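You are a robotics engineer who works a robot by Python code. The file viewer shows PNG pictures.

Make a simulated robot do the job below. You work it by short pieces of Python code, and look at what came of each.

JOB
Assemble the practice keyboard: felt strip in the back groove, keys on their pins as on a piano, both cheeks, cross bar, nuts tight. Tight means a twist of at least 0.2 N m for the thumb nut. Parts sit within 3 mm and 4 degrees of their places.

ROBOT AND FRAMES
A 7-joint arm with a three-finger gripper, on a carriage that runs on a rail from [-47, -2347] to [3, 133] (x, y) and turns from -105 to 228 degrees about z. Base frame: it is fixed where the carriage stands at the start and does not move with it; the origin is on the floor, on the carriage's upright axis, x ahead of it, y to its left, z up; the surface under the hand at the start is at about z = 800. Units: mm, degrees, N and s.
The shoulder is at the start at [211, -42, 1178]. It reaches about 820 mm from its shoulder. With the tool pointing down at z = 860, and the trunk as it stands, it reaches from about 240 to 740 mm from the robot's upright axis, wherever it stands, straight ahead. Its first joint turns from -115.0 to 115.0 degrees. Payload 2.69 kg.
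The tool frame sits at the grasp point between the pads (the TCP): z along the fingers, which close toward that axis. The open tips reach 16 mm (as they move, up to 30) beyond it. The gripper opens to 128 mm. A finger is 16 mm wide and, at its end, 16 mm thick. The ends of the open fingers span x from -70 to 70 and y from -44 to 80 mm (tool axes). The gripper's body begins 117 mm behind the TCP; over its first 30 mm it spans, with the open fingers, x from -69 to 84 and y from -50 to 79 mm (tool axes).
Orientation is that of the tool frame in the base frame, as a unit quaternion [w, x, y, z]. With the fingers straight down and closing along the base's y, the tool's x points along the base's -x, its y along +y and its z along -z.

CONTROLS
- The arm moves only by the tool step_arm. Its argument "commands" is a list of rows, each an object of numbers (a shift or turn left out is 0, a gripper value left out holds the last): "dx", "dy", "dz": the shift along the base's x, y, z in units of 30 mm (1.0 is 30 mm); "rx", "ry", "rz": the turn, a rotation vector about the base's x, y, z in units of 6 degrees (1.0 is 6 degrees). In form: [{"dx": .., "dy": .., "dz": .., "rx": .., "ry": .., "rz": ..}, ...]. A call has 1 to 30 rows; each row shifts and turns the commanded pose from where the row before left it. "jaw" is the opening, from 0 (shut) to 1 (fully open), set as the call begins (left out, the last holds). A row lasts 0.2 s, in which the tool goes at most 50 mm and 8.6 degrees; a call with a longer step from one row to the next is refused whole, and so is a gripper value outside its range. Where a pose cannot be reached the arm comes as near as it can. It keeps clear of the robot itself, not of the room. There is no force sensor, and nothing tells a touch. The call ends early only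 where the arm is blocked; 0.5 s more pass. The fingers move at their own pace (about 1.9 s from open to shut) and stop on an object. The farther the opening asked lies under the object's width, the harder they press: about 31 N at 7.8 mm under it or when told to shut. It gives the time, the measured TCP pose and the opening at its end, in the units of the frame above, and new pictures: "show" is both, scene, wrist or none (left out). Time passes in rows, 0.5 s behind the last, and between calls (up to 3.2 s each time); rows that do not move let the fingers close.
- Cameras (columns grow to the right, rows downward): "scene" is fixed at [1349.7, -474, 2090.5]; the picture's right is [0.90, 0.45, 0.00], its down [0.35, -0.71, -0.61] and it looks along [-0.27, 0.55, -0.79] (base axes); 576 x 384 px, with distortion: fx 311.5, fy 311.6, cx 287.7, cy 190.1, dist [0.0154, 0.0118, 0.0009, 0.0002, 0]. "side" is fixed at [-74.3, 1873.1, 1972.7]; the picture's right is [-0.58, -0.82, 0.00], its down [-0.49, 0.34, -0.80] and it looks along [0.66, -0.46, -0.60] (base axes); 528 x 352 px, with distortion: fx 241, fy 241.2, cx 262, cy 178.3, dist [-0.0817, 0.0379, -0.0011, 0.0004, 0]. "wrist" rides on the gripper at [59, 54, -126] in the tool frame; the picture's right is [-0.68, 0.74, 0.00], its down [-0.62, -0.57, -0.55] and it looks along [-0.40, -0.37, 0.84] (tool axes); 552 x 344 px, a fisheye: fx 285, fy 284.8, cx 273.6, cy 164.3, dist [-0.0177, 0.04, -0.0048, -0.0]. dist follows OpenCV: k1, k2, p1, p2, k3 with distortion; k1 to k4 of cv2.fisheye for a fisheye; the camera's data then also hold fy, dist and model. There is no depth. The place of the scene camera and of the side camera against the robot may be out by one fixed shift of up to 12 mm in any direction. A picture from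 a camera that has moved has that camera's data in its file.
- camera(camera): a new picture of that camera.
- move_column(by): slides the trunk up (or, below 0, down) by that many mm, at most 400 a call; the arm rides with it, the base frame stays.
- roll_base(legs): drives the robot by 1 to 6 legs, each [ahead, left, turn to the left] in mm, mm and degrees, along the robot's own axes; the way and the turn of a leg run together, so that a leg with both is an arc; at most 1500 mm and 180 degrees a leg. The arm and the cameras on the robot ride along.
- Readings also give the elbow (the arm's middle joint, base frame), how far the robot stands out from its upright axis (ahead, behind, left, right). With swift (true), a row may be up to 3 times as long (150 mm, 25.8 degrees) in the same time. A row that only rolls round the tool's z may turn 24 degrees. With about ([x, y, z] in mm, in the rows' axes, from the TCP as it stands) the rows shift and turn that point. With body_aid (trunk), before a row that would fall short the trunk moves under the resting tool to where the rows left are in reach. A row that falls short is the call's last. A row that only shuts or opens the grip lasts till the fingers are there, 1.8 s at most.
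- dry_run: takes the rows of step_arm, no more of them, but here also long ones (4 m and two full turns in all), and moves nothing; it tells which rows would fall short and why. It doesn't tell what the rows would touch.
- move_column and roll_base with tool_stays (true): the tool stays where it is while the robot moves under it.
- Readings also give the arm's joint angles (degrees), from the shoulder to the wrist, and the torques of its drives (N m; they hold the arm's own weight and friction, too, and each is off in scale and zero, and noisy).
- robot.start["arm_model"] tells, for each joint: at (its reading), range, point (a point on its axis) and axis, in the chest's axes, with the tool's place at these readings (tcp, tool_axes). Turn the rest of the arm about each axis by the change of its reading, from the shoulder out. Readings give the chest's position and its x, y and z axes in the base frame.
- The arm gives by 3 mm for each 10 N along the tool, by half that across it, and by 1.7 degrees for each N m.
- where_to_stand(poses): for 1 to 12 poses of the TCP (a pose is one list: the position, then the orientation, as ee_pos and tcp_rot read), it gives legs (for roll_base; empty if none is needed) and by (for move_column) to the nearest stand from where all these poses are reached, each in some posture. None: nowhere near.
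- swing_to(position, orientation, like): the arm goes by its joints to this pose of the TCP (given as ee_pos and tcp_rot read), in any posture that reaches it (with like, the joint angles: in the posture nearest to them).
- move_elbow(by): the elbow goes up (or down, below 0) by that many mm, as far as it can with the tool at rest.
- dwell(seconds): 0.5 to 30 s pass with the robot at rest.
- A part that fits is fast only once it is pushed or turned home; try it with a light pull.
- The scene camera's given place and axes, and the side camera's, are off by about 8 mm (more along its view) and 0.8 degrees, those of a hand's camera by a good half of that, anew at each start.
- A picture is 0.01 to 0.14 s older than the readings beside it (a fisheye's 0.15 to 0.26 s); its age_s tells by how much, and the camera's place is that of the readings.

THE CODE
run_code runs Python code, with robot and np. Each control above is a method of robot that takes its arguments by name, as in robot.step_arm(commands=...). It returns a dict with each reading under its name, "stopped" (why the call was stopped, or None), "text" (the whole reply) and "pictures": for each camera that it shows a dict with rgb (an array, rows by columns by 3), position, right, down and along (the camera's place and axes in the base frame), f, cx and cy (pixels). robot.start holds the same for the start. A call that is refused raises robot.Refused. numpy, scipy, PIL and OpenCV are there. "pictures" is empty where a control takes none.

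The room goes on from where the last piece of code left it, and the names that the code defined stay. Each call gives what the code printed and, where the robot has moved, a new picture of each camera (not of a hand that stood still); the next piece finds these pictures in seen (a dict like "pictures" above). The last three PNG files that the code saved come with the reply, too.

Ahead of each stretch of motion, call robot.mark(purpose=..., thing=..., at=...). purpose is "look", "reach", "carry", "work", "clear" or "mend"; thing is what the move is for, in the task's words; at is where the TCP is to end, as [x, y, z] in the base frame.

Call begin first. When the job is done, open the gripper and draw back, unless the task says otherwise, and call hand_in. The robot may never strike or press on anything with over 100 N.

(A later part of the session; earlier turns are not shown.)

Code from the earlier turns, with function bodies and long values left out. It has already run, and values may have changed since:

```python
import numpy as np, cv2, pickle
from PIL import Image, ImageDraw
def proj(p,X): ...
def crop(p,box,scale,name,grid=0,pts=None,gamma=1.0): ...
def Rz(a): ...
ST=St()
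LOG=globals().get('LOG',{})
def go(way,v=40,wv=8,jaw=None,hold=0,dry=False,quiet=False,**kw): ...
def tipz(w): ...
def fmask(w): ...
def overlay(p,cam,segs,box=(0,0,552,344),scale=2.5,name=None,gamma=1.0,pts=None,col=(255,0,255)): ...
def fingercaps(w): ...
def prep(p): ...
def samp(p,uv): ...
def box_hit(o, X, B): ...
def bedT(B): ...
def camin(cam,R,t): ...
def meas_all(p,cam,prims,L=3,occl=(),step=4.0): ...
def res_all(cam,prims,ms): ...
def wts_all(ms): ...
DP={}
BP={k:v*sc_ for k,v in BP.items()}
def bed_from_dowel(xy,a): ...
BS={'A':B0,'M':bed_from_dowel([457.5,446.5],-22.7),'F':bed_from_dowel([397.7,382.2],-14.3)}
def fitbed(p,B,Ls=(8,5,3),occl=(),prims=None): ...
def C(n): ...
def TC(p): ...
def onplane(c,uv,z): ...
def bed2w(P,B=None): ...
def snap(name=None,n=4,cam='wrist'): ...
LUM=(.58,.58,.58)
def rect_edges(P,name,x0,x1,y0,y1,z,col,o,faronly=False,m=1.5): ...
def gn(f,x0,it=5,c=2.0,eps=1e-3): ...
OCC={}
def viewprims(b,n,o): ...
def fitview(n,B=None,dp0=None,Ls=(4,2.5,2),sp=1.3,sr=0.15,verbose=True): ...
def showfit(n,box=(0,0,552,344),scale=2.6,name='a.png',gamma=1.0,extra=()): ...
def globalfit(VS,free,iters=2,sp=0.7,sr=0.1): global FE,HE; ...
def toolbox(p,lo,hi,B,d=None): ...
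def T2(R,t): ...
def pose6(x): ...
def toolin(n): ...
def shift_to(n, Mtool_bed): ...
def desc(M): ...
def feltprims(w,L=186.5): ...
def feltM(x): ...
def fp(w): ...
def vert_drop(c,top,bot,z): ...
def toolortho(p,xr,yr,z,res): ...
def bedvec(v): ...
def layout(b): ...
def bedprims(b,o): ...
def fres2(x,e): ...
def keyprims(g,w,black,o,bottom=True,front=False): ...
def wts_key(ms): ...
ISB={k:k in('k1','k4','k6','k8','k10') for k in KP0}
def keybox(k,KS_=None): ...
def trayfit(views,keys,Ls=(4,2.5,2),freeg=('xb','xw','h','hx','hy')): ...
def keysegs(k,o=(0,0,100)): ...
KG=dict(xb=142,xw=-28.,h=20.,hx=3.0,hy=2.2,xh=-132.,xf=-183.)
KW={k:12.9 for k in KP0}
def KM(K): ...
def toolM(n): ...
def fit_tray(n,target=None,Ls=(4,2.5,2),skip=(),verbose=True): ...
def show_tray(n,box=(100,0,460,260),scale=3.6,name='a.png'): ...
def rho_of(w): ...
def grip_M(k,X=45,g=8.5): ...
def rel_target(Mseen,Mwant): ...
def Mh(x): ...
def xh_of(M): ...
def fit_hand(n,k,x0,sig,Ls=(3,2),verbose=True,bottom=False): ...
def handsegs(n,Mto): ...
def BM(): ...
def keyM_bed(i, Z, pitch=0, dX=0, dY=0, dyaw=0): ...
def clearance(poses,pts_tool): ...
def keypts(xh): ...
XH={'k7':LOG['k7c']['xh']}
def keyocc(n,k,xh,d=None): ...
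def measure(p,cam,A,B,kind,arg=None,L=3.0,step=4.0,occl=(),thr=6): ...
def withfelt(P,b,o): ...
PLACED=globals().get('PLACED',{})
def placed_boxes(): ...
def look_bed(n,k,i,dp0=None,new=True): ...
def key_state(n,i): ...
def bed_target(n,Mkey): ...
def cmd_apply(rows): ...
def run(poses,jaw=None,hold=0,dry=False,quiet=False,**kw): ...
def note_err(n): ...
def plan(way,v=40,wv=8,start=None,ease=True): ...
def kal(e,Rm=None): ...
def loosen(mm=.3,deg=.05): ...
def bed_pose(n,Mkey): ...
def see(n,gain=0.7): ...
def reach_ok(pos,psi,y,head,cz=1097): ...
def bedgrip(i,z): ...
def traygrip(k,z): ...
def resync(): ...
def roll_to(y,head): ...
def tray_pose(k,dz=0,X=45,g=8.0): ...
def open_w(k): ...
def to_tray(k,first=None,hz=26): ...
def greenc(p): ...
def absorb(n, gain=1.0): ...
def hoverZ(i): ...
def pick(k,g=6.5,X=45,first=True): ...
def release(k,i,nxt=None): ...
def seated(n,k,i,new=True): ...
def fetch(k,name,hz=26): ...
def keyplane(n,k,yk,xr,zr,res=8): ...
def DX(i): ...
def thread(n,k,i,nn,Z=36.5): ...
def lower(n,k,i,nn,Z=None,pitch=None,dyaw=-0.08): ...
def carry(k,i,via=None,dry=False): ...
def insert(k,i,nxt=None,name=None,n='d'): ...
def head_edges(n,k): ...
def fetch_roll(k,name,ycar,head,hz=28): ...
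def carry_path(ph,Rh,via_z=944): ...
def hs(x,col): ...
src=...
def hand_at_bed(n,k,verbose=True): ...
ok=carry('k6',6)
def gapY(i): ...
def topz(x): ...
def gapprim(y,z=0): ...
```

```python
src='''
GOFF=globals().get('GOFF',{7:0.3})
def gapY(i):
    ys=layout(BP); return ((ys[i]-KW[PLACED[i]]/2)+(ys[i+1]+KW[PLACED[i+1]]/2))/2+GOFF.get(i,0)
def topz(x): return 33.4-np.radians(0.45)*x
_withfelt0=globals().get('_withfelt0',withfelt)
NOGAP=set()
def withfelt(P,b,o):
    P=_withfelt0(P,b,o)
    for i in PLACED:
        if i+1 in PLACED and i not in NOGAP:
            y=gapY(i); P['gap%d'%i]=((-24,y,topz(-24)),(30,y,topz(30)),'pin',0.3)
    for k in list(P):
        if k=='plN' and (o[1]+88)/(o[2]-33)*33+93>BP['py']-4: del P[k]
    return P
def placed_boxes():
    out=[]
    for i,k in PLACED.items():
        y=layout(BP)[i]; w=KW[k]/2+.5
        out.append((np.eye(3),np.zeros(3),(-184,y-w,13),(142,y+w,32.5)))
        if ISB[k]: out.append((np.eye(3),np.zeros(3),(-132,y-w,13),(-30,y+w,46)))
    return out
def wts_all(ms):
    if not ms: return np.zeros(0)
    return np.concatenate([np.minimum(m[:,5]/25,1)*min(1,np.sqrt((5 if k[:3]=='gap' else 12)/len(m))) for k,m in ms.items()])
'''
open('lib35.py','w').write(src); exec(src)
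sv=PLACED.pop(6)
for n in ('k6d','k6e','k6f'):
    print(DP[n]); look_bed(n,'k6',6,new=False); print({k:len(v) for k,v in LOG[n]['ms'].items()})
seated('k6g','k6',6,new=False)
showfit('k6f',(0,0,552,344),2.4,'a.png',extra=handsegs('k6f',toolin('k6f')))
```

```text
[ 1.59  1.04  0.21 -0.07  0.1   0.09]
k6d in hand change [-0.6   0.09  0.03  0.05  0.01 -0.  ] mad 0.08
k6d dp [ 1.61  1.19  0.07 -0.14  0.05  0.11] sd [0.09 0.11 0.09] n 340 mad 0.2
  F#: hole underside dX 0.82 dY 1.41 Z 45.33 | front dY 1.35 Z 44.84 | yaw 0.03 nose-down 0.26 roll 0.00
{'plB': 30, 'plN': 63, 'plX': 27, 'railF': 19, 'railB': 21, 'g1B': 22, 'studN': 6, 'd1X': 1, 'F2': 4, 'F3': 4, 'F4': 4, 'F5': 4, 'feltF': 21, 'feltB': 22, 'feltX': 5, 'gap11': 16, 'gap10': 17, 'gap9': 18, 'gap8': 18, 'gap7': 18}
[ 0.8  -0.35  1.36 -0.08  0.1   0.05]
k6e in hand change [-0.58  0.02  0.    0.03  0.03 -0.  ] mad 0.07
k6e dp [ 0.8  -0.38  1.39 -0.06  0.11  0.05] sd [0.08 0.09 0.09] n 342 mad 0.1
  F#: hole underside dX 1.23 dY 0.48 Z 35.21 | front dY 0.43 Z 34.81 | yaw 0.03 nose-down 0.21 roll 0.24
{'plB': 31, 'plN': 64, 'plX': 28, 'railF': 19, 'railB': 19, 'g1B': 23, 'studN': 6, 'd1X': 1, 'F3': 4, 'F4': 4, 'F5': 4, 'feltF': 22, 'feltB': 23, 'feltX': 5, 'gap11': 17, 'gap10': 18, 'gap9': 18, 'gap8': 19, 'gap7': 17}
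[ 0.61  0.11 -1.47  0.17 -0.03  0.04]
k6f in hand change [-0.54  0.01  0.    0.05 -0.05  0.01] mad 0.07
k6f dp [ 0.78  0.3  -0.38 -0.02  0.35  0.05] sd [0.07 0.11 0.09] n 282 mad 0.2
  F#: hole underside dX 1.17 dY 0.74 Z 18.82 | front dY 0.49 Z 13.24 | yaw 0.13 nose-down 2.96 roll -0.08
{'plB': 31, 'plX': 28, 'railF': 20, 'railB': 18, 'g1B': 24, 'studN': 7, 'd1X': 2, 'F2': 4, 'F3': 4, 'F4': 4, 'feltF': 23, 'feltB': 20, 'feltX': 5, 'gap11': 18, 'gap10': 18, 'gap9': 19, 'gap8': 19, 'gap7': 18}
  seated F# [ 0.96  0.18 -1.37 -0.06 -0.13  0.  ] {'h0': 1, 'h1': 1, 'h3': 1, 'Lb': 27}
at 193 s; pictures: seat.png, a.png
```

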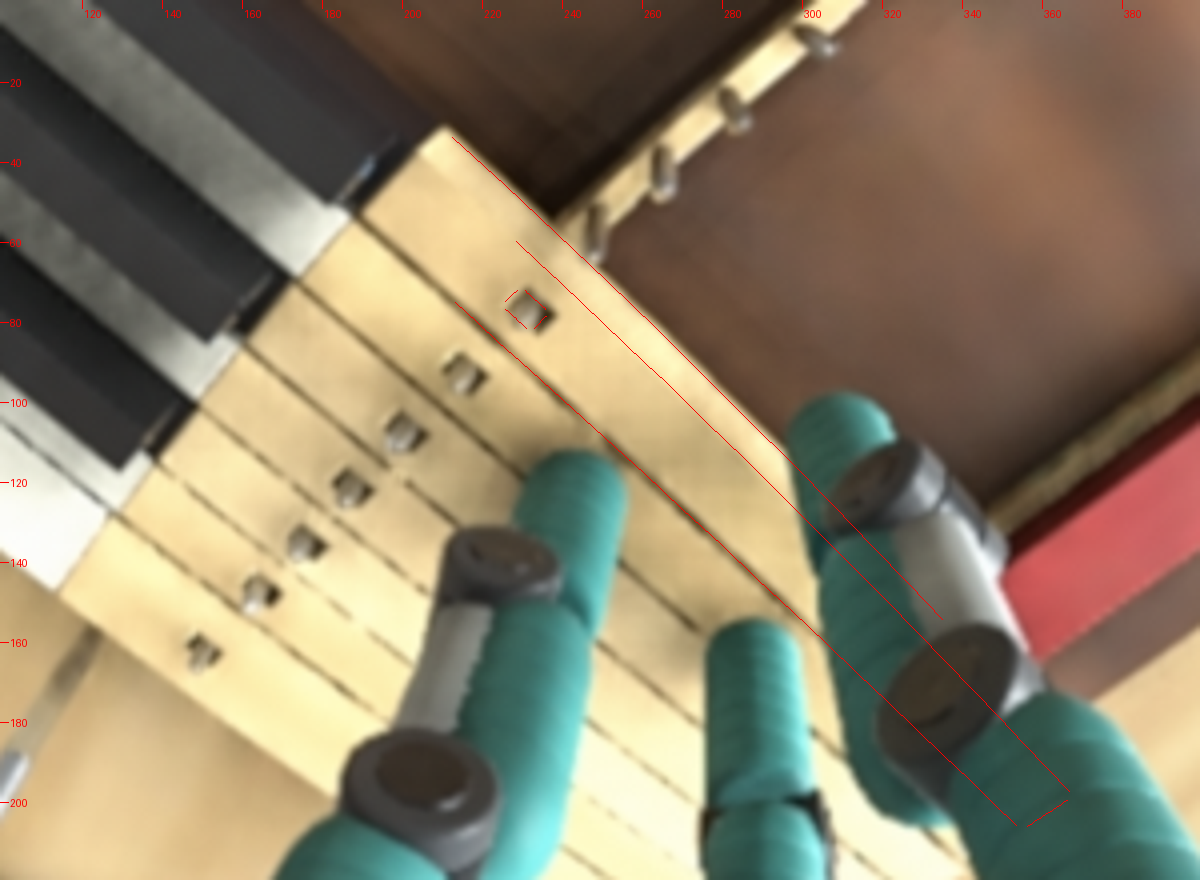

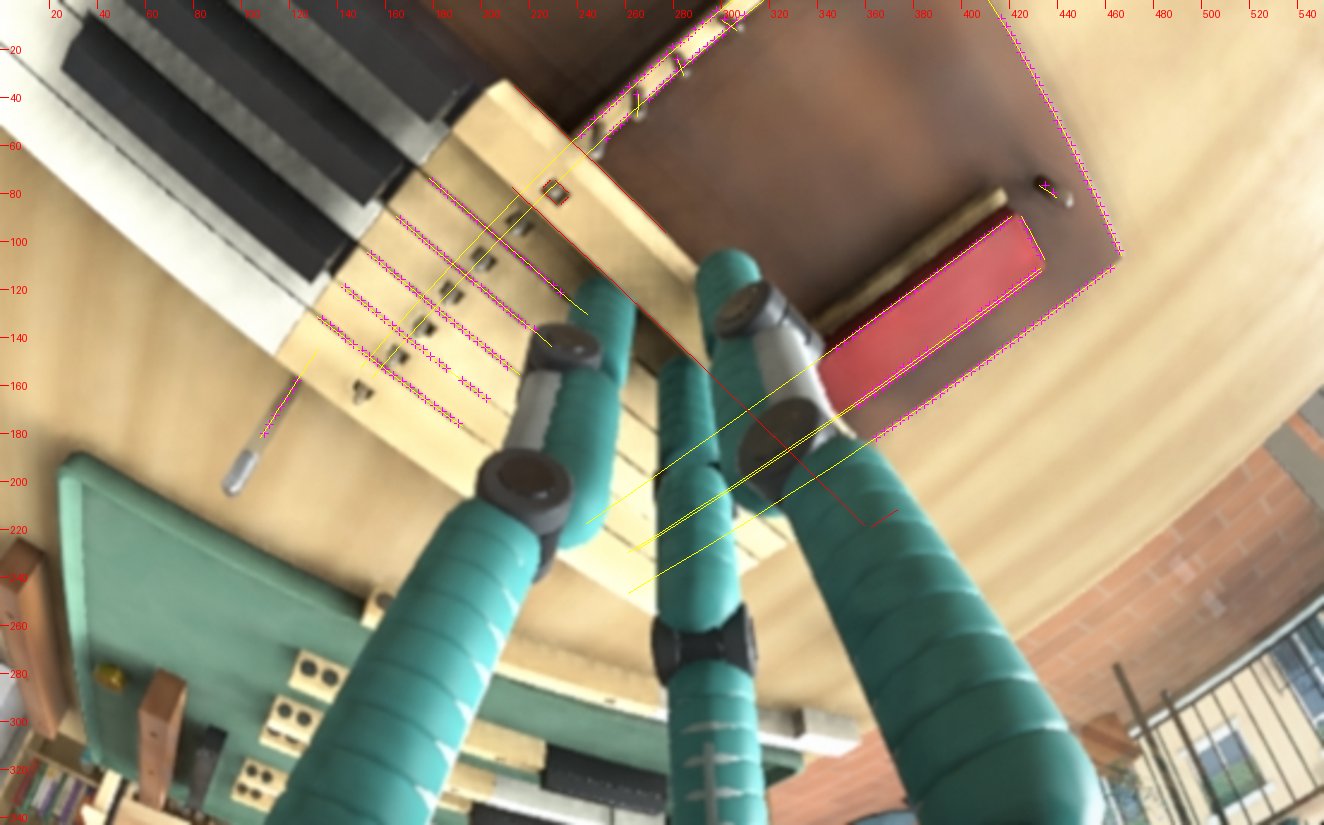

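```python
pick('k5'); ok=carry('k5',5); print(ok)
if ok: insert('k5',5,'k3','E')
```

```text
seen-cmd [ 0.76  1.75  0.82  0.01 -0.22  0.29]
before closing [44.21  5.55 25.78 -0.02 -0.22  0.1 ] force [ 0.07  0.13 -0.05]
opening 21.4
  seen-cmd [ 0.53 -0.75  0.35  0.06  0.08 -0.45]
k5c in hand [44.63  4.2  25.66 -0.14 -0.08 -0.12] sd [0.07 0.06 0.14 0.15 0.15 0.07] mad 0.06 {'L0': 27, 'Lw': 11, 'R0': 22, 'R1': 4, 'Rw': 17, 'wb': 4, 'h0': 1, 'h1': 1, 'h2': 1, 'h3': 1}
28 rows, clearance (np.float64(11.8), 17.25, -1)
every row is in reach
k5d in hand change [-0.5  -0.09 -0.05 -0.02 -0.01  0.  ] mad 0.07
k5d dp [ 1.64  0.46  0.93 -0.15  0.01  0.04] sd [0.1  0.12 0.09] n 318 mad 0.1
  F: hole underside dX -0.65 dY 1.05 Z 49.63 | front dY 0.87 Z 49.60 | yaw 0.07 nose-down 0.01 roll 0.21
  seen-cmd [-0.66  1.01 -0.44  0.19 -0.04  0.07]
True
force [-0.1   1.52  1.02]
k5e in hand change [-0.53  0.04  0.01  0.03  0.08 -0.01] mad 0.04
k5e dp [1.89 1.2  1.79 0.05 0.11 0.15] sd [0.1  0.13 0.1 ] n 286 mad 0.2
  F: hole underside dX 1.23 dY 1.08 Z 38.08 | front dY 0.61 Z 38.68 | yaw 0.17 nose-down -0.22 roll 0.06
  seen-cmd [1.85 0.66 1.52 0.14 0.11 0.21]
aim Z 19.0 force [ 0.86 -0.75 -2.08]
k5f in hand change [-0.53 -0.05 -0.02  0.03  0.03 -0.  ] mad 0.04
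k5f dp [ 0.62 -0.51  1.38  0.09  0.11  0.09] sd [0.07 0.1  0.08] n 280 mad 0.29
  F: hole underside dX 0.50 dY 0.91 Z 18.96 | front dY 0.45 Z 11.74 | yaw 0.17 nose-down 2.66 roll 0.31
  seen-cmd [ 0.6   0.82  0.03  0.28 -0.18  0.27]
opening 31.1
  seated F [ 0.68  0.19 -1.72 -0.01  0.92  0.05] {'wb': 4, 'h0': 1, 'h1': 1, 'h3': 1, 'Lb': 39}
26 every row is in reach
k3a dp [-0.48  0.48  2.06  0.05 -0.05  0.  ] sdz 0.62 mad 0.10 114 ['k3'] moved [ 0.86 -0.86  0.    0.1 ] {'L0': 25, 'L1': 3, 'Lw': 8, 'Lb': 26, 'R0': 25, 'R1': 10, 'Rw': 13, 'h0': 1, 'h1': 1, 'h2': 1, 'h3': 1}
  seen-cmd [-1.71 -0.72 -0.04  0.25  0.21 -0.13]
at 211 s; pictures: scene, wrist, side, a.png, seat.png, tray.png
```

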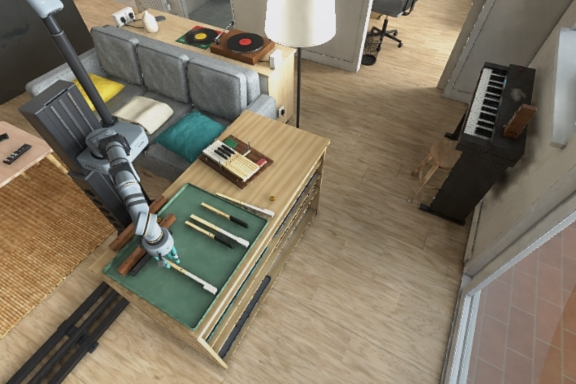

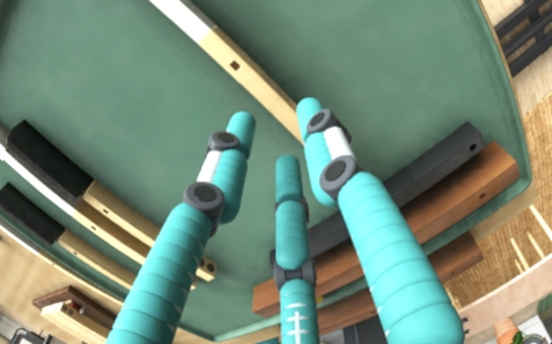

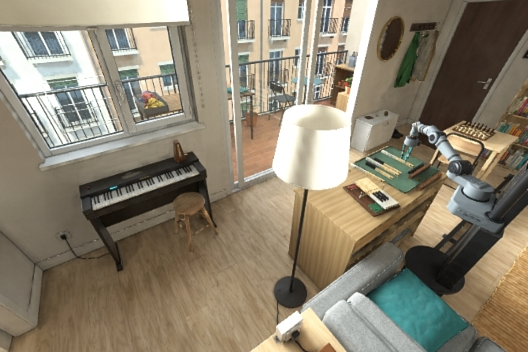

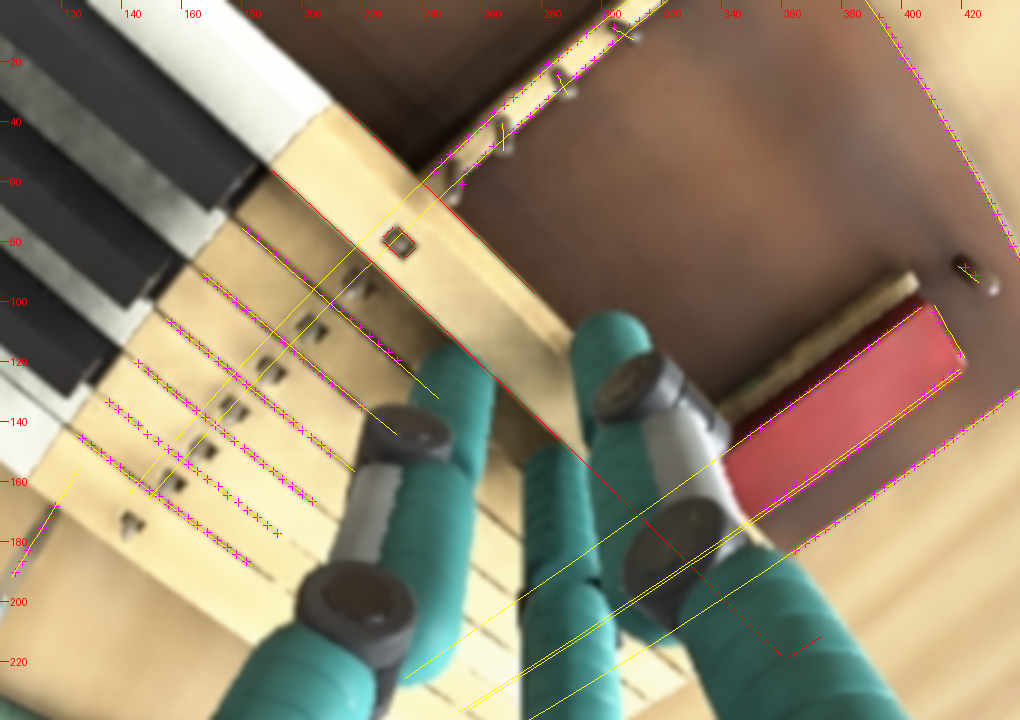

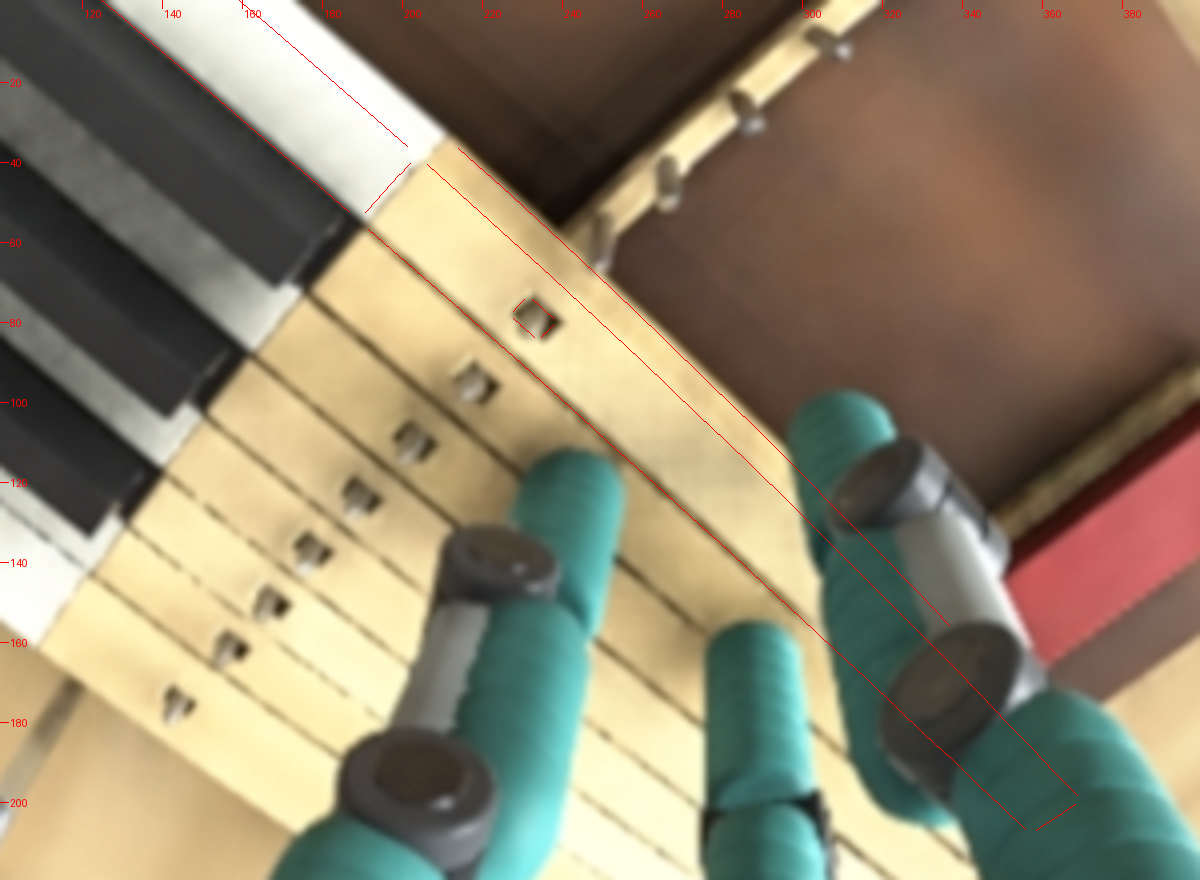

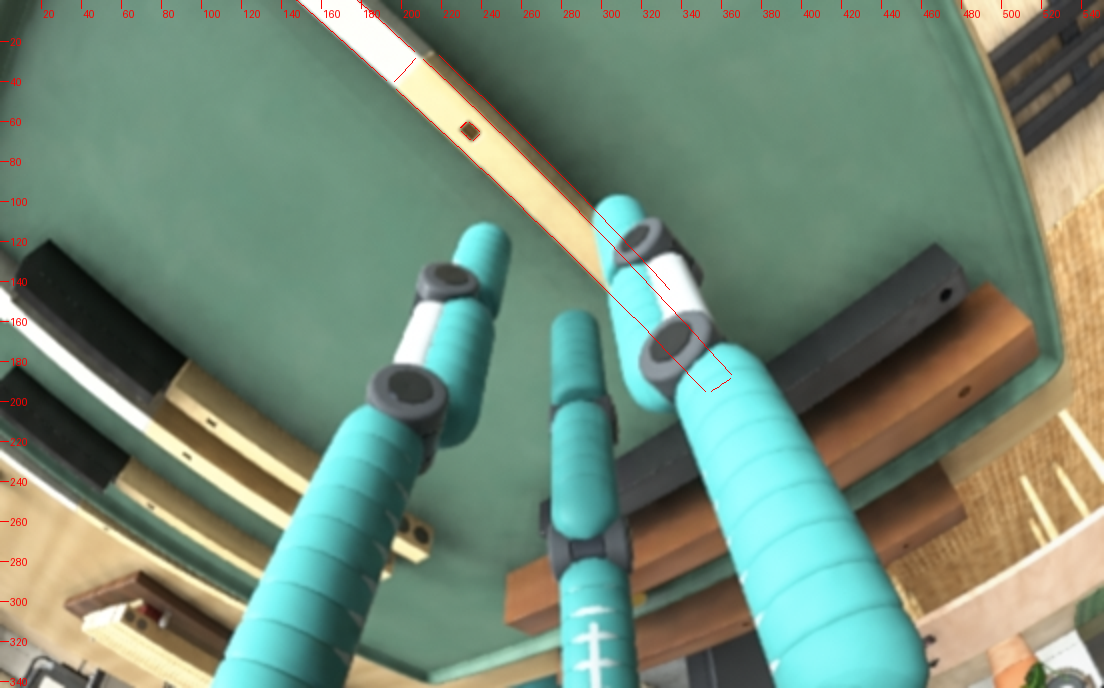

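```python
pick('k3')
M=BM()@keyM_bed(4,20)@np.linalg.inv(Mh(XH['k3']))
robot.mark(purpose='carry',thing='key E',at=M[:3,3].tolist())
go([(ST.cp+[0,0,20],ST.cR,14),(ST.cp+[-14,20,56],Rz(3)@ST.cR,24)],quiet=True)
roll_to(129,29.0)
ok=carry('k3',4,dry=True)
```

```text
seen-cmd [-0.13  0.52 -0.79  0.18  0.08 -0.08]
before closing [44.8   4.16 23.93 -0.18  0.08  0.03] force [ 0.02 -0.03 -0.14]
opening 21.7
  seen-cmd [ 0.01 -0.92 -0.9   0.03  0.14 -0.05]
k3c in hand [43.93  4.   23.43 -0.18  0.17 -0.04] sd [0.09 0.06 0.15 0.15 0.15 0.07] mad 0.07 {'L0': 28, 'Lw': 12, 'R0': 21, 'R1': 3, 'Rw': 18, 'h0': 1, 'h1': 1, 'h2': 1, 'h3': 1}
t 217.4 p [696.3, 91.3, 904.1] yaw 21.56 z-axis [-0.09 -0.13] w 21.7 stop None
   q [18.2, 21.1, 57.9, 49.3, -25.4, 86.6, 122.8] tq [-1.26, 1.2, -18.69, -6.96, -0.03, -0.13, -0.13] base [-1.8, 124.3, 28.6] chest z 1098.7
25 rows, clearance (np.float64(12.7), 13.5, -1)
every row is in reach
at 217 s; pictures: scene, wrist, side
```

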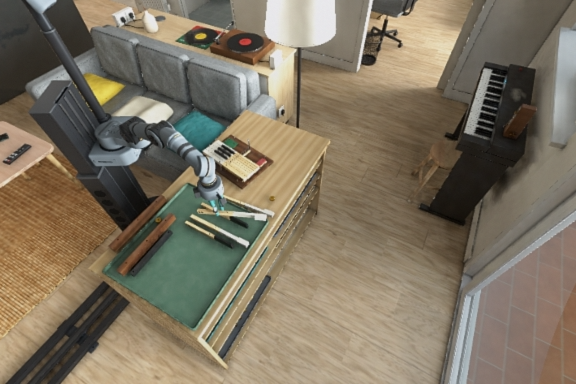

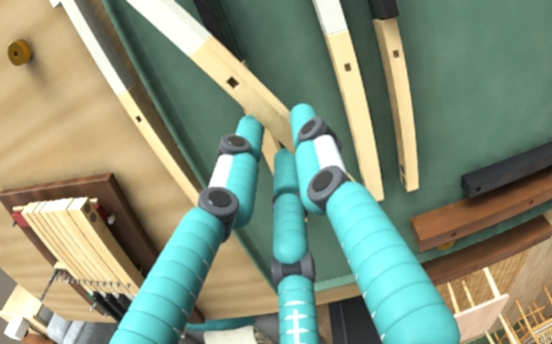

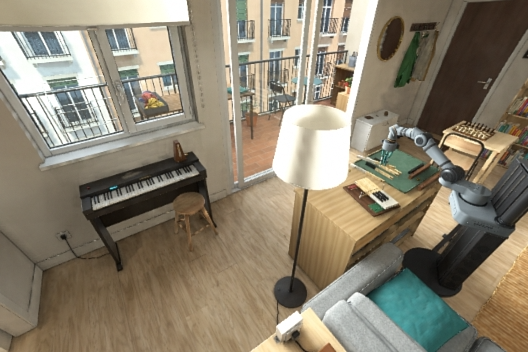

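```python
snap('e_way')
ok=carry('k3',4); print(ok)
if ok: insert('k3',4,'k8','D#')
```

```text
25 rows, clearance (np.float64(12.7), 13.5, -1)
every row is in reach
k3d in hand change [-0.59  0.12  0.03  0.01 -0.02  0.  ] mad 0.07
k3d dp [1.26 0.83 0.44 0.1  0.08 0.16] sd [0.11 0.14 0.1 ] n 280 mad 0.2
  E: hole underside dX 0.83 dY 2.03 Z 47.98 | front dY 2.53 Z 47.93 | yaw -0.18 nose-down 0.02 roll 0.14
  seen-cmd [ 0.82  1.31  1.98  0.16 -0.03 -0.18]
True
force [-0.16 -0.27  0.57]
k3e in hand change [-0.56  0.09  0.01  0.01  0.06 -0.01] mad 0.06
k3e dp [0.9  1.   2.14 0.15 0.12 0.03] sd [0.09 0.12 0.09] n 283 mad 0.2
  E: hole underside dX -0.29 dY 0.51 Z 38.01 | front dY 0.91 Z 37.94 | yaw -0.15 nose-down 0.03 roll 0.13
  seen-cmd [ 0.04  0.35  1.57  0.11 -0.13 -0.11]
aim Z 21.2 force [-0.71  1.12 -1.29]
k3f in hand change [-0.6   0.05 -0.01  0.01 -0.01  0.  ] mad 0.06
k3f dp [0.88 0.54 1.05 0.2  0.2  0.01] sd [0.07 0.1  0.08] n 290 mad 0.25
  E: hole underside dX -0.55 dY 0.65 Z 22.01 | front dY 0.27 Z 15.92 | yaw 0.14 nose-down 2.25 roll -0.07
  seen-cmd [-0.14  0.96  0.57 -0.    0.32  0.23]
opening 31.2
  seated E [-0.18 -0.04  1.   -0.05  0.2   0.01] {'wb': 4, 'h0': 1, 'h1': 1, 'h2': 1, 'h3': 1, 'Lb': 40}
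26 every row is in reach
k8a dp [ 0.01 -0.14  1.8   0.07 -0.05 -0.01] sdz 0.41 mad 0.04 278 ['k10', 'k8', 'k9'] moved [0.16 0.02 0.   0.03] {'L0': 18, 'L1': 3, 'Lb': 26, 'R0': 18, 'R1': 10, 'h0': 1, 'h1': 1, 'h2': 1, 'h3': 1}
  seen-cmd [-0.73 -1.39 -1.85  0.06  0.17 -0.02]
at 232 s; pictures: scene, wrist, side, a.png, seat.png, tray.png
```

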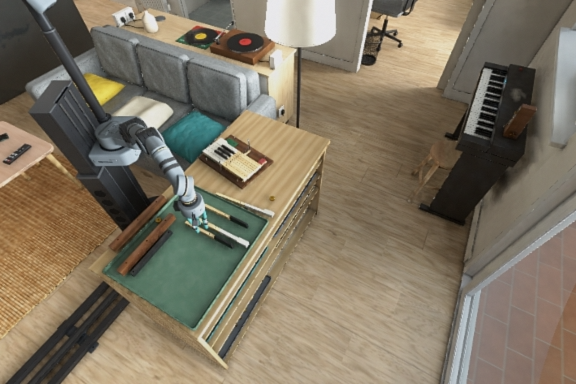

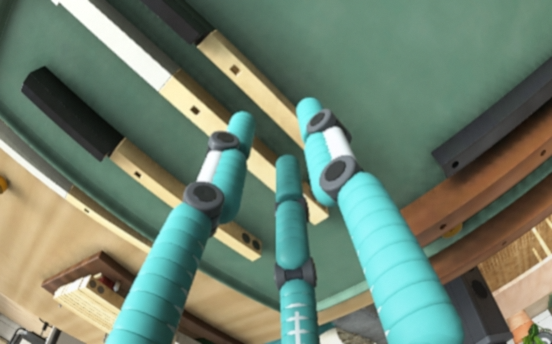

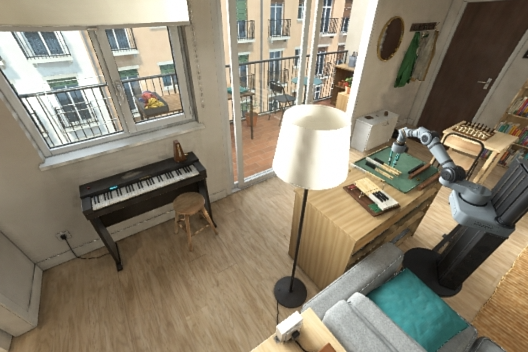

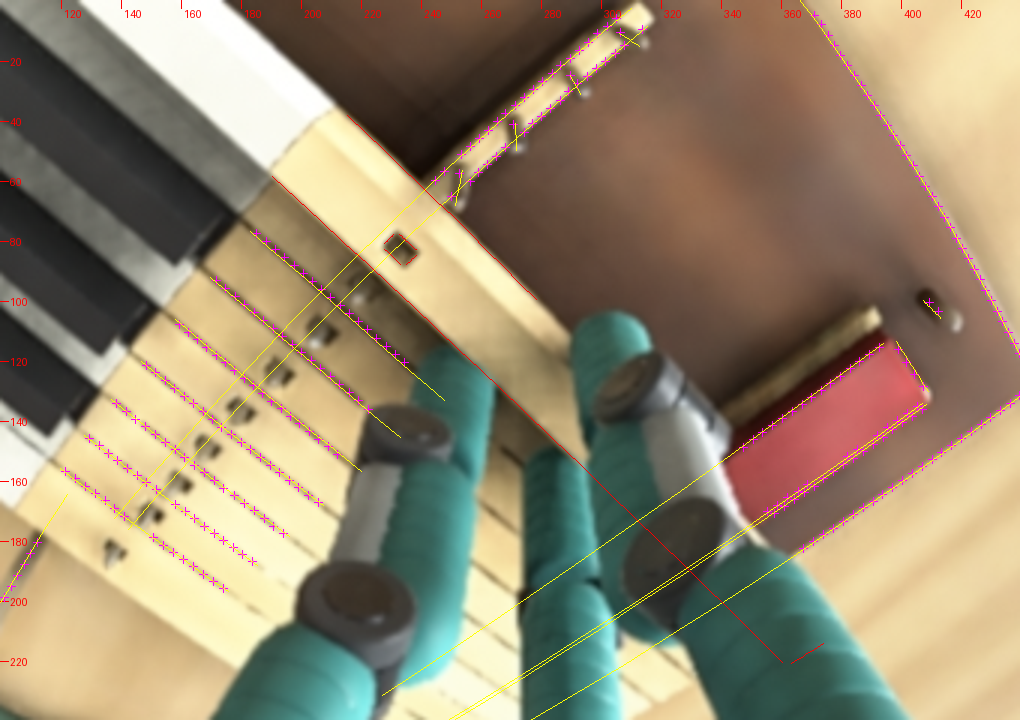

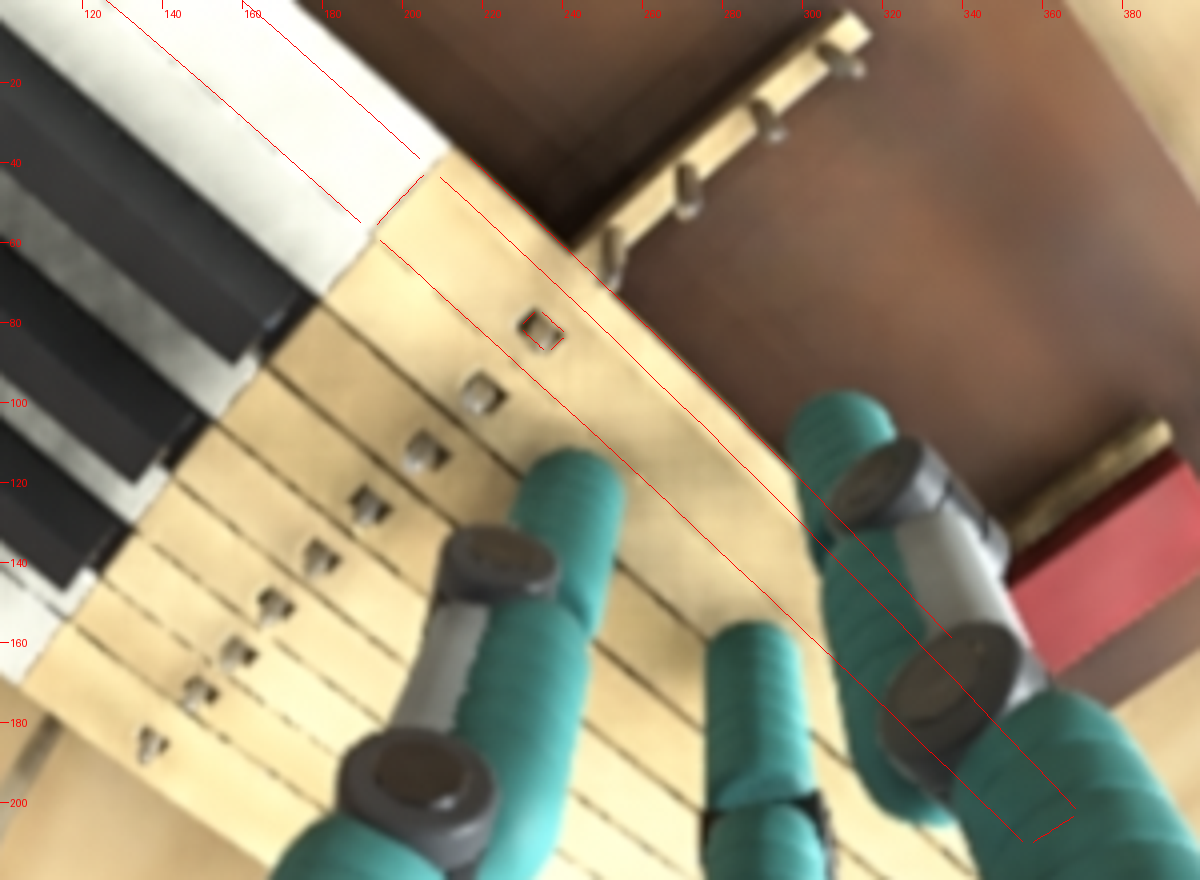

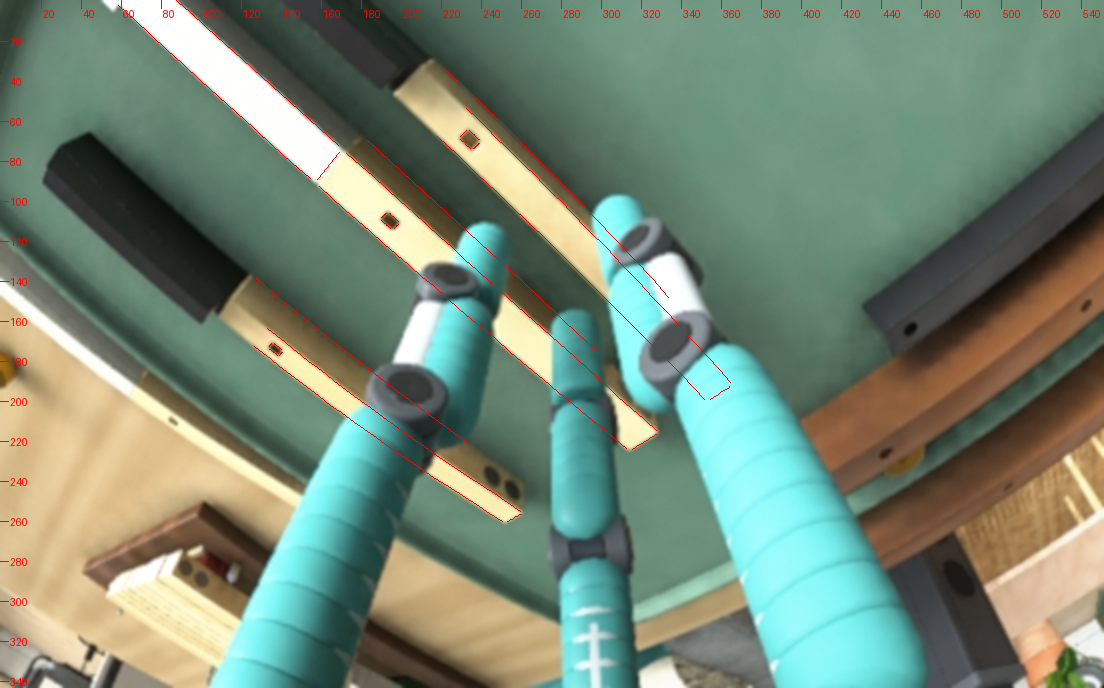

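```python
pick('k8'); NOGAP.add(4); ok=carry('k8',3); print(ok)
crop(LOG['k8d'],(60,0,320,220),4.5,'b.png')
```

```text
seen-cmd [-0.66  0.61  1.15 -0.19  0.02  0.05]
before closing [45.45  5.05 25.95  0.19  0.01  0.03] force [-0.14 -0.15 -0.26]
opening 21.5
  seen-cmd [-0.5   0.06  0.08 -0.17  0.03 -0.01]
k8c in hand [45.65  4.11 25.49  0.23  0.05 -0.09] sd [0.09 0.07 0.15 0.15 0.15 0.12] mad 0.13 {'L0': 19, 'R0': 14, 'R1': 5, 'h0': 1, 'h1': 1, 'h2': 1, 'h3': 1}
29 rows, clearance (np.float64(13.8), 18.0, -1)
every row is in reach
k8d in hand change [-0.54  0.11  0.03  0.02  0.02 -0.  ] mad 0.07
k8d dp [1.83 0.73 0.56 0.08 0.13 0.07] sd [0.11 0.14 0.1 ] n 258 mad 0.2
  D#: hole underside dX 1.46 dY 0.06 Z 45.33 | front dY 0.05 Z 45.42 | yaw 0.01 nose-down -0.05 roll 0.06
  seen-cmd [ 0.47 -0.41 -0.67  0.08  0.01  0.  ]
True
at 241 s; pictures: scene, wrist, side, hover.png, b.png
```

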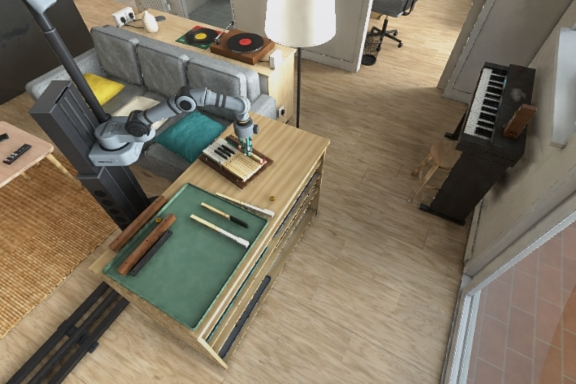

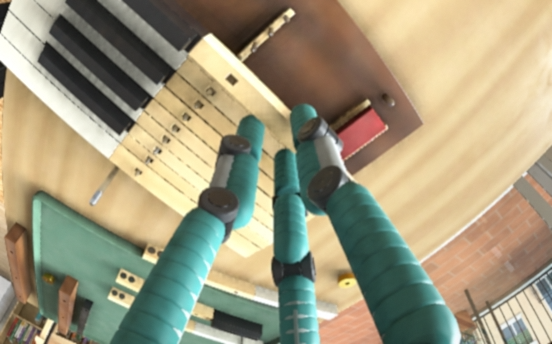

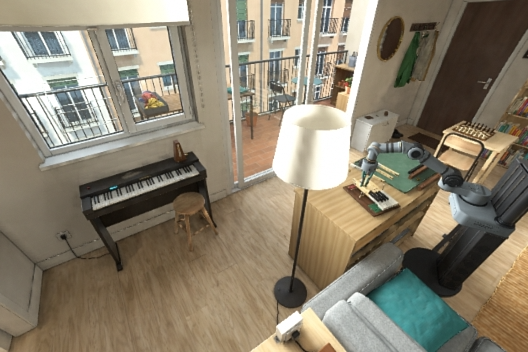

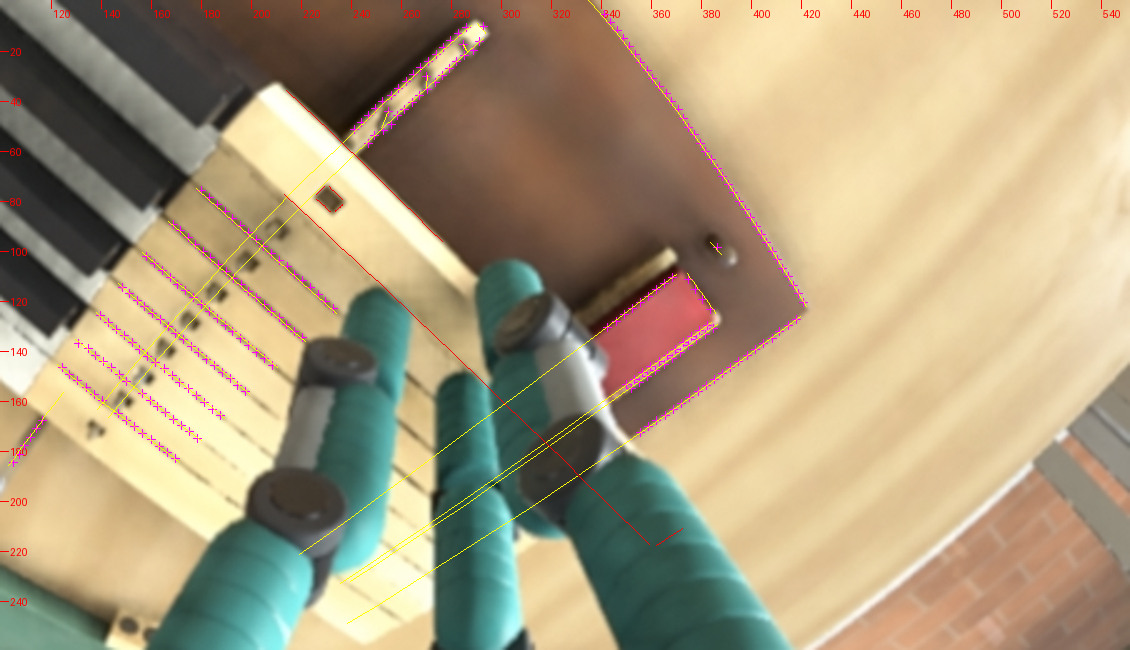

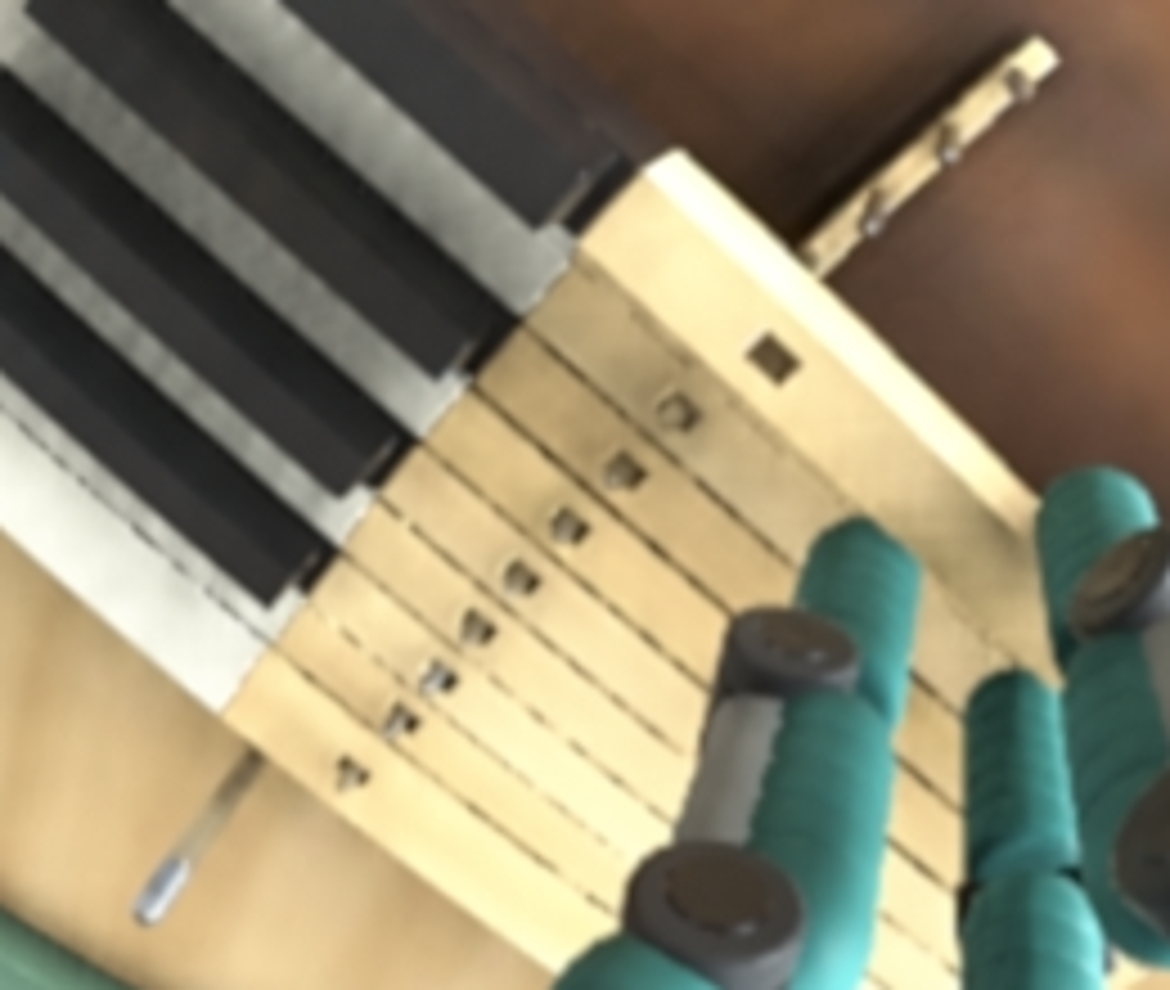

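```python
ims=[crop(LOG[n],(30,245,150,344),5,None) for n in ('k8a','k8b')]
W=Image.new('RGB',(1200,495)); W.paste(ims[0],(0,0)); W.paste(ims[1],(600,0)); W.save('a.png')
ims=[crop(LOG[n],(170,20,290,130),5,None) for n in ('k5g','k3g')]
W=Image.new('RGB',(1200,550)); W.paste(ims[0],(0,0)); W.paste(ims[1],(600,0)); W.save('b.png')
crop(LOG['k3g'],(230,150,380,300),6,'c.png')
```

```text
at 241 s; pictures: a.png, b.png, c.png
```

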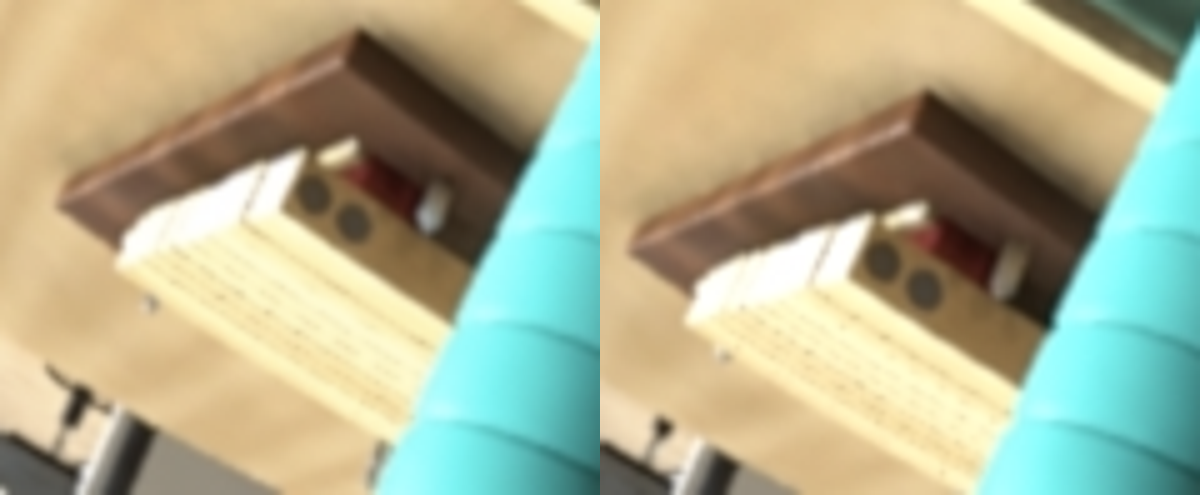

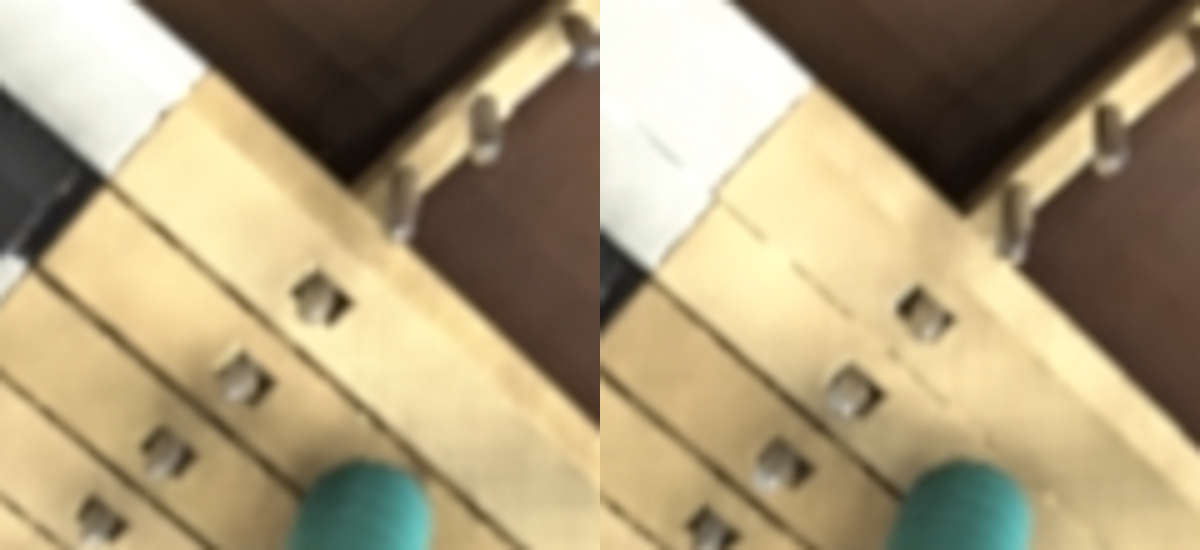

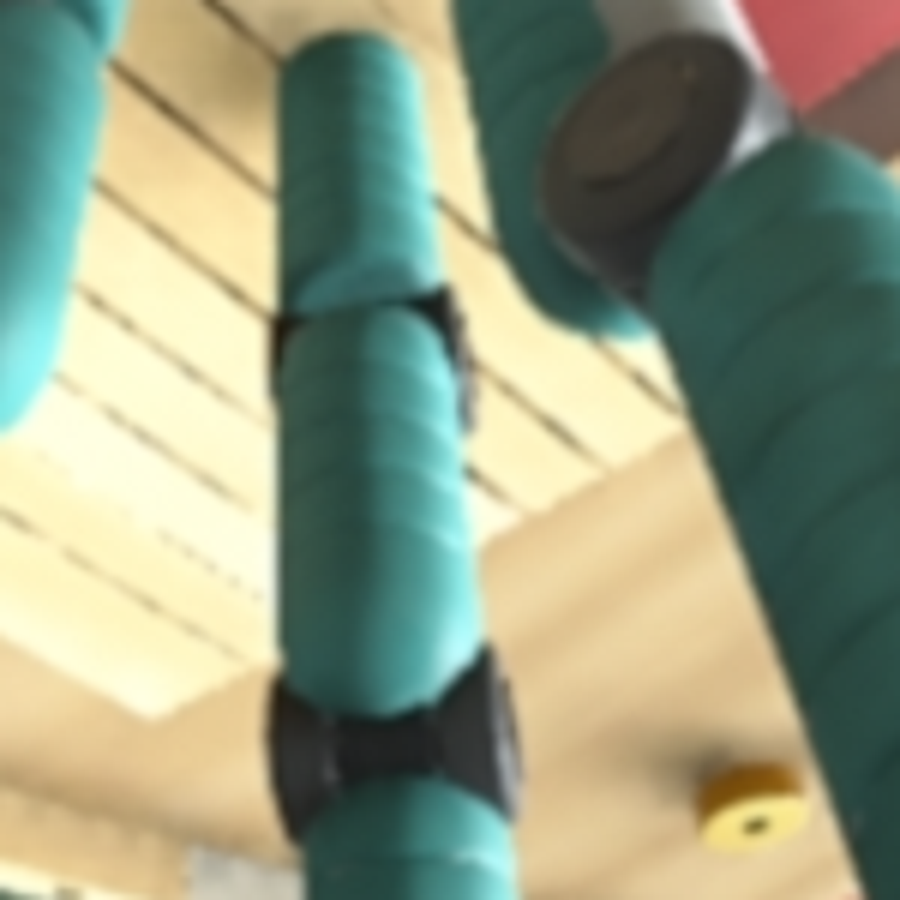

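```python
ys=layout(BP)
outs=[]
for n in ('k8a','k8b','k5a'):
    p=LOG[n]; cam=camin(C(n),*bedT(BS['F'])); segs=[]
    for i in PLACED:
        if n=='k5a' and i<6: continue
        y=ys[i]+KW[PLACED[i]]/2
        segs.append(((0,y,topz(0)),(143.5,y,topz(143.5)),(255,0,0)))
    y=ys[12]-KW['k7']/2
    segs+=[((0,y,topz(0)),(143.5,y,topz(143.5)),(0,0,255)),((143.5,y,topz(143.5)),(143.5,40,topz(143.5)),(0,0,255)),((151,-124.7,0),(151,124.7,0),(0,255,0)),((151,-124.7,0),(0,-124.7,0),(0,255,0)),((151,124.7,0),(0,124.7,0),(0,255,0))]
    u=proj(cam,[100,-20,33]).round().astype(int); box=(u[0]-35,u[1]-35,u[0]+35,u[1]+25)
    outs.append((overlay(p,cam,segs,box,6,None,gamma=2.0),crop(p,box,6,None,gamma=2.0)))
W=Image.new('RGB',(1260,720))
for j,(a,b) in enumerate(outs): W.paste(a,(420*j,0)); W.paste(b,(420*j,360))
W.save('a.png')
```

```text
at 241 s; pictures: a.png
```

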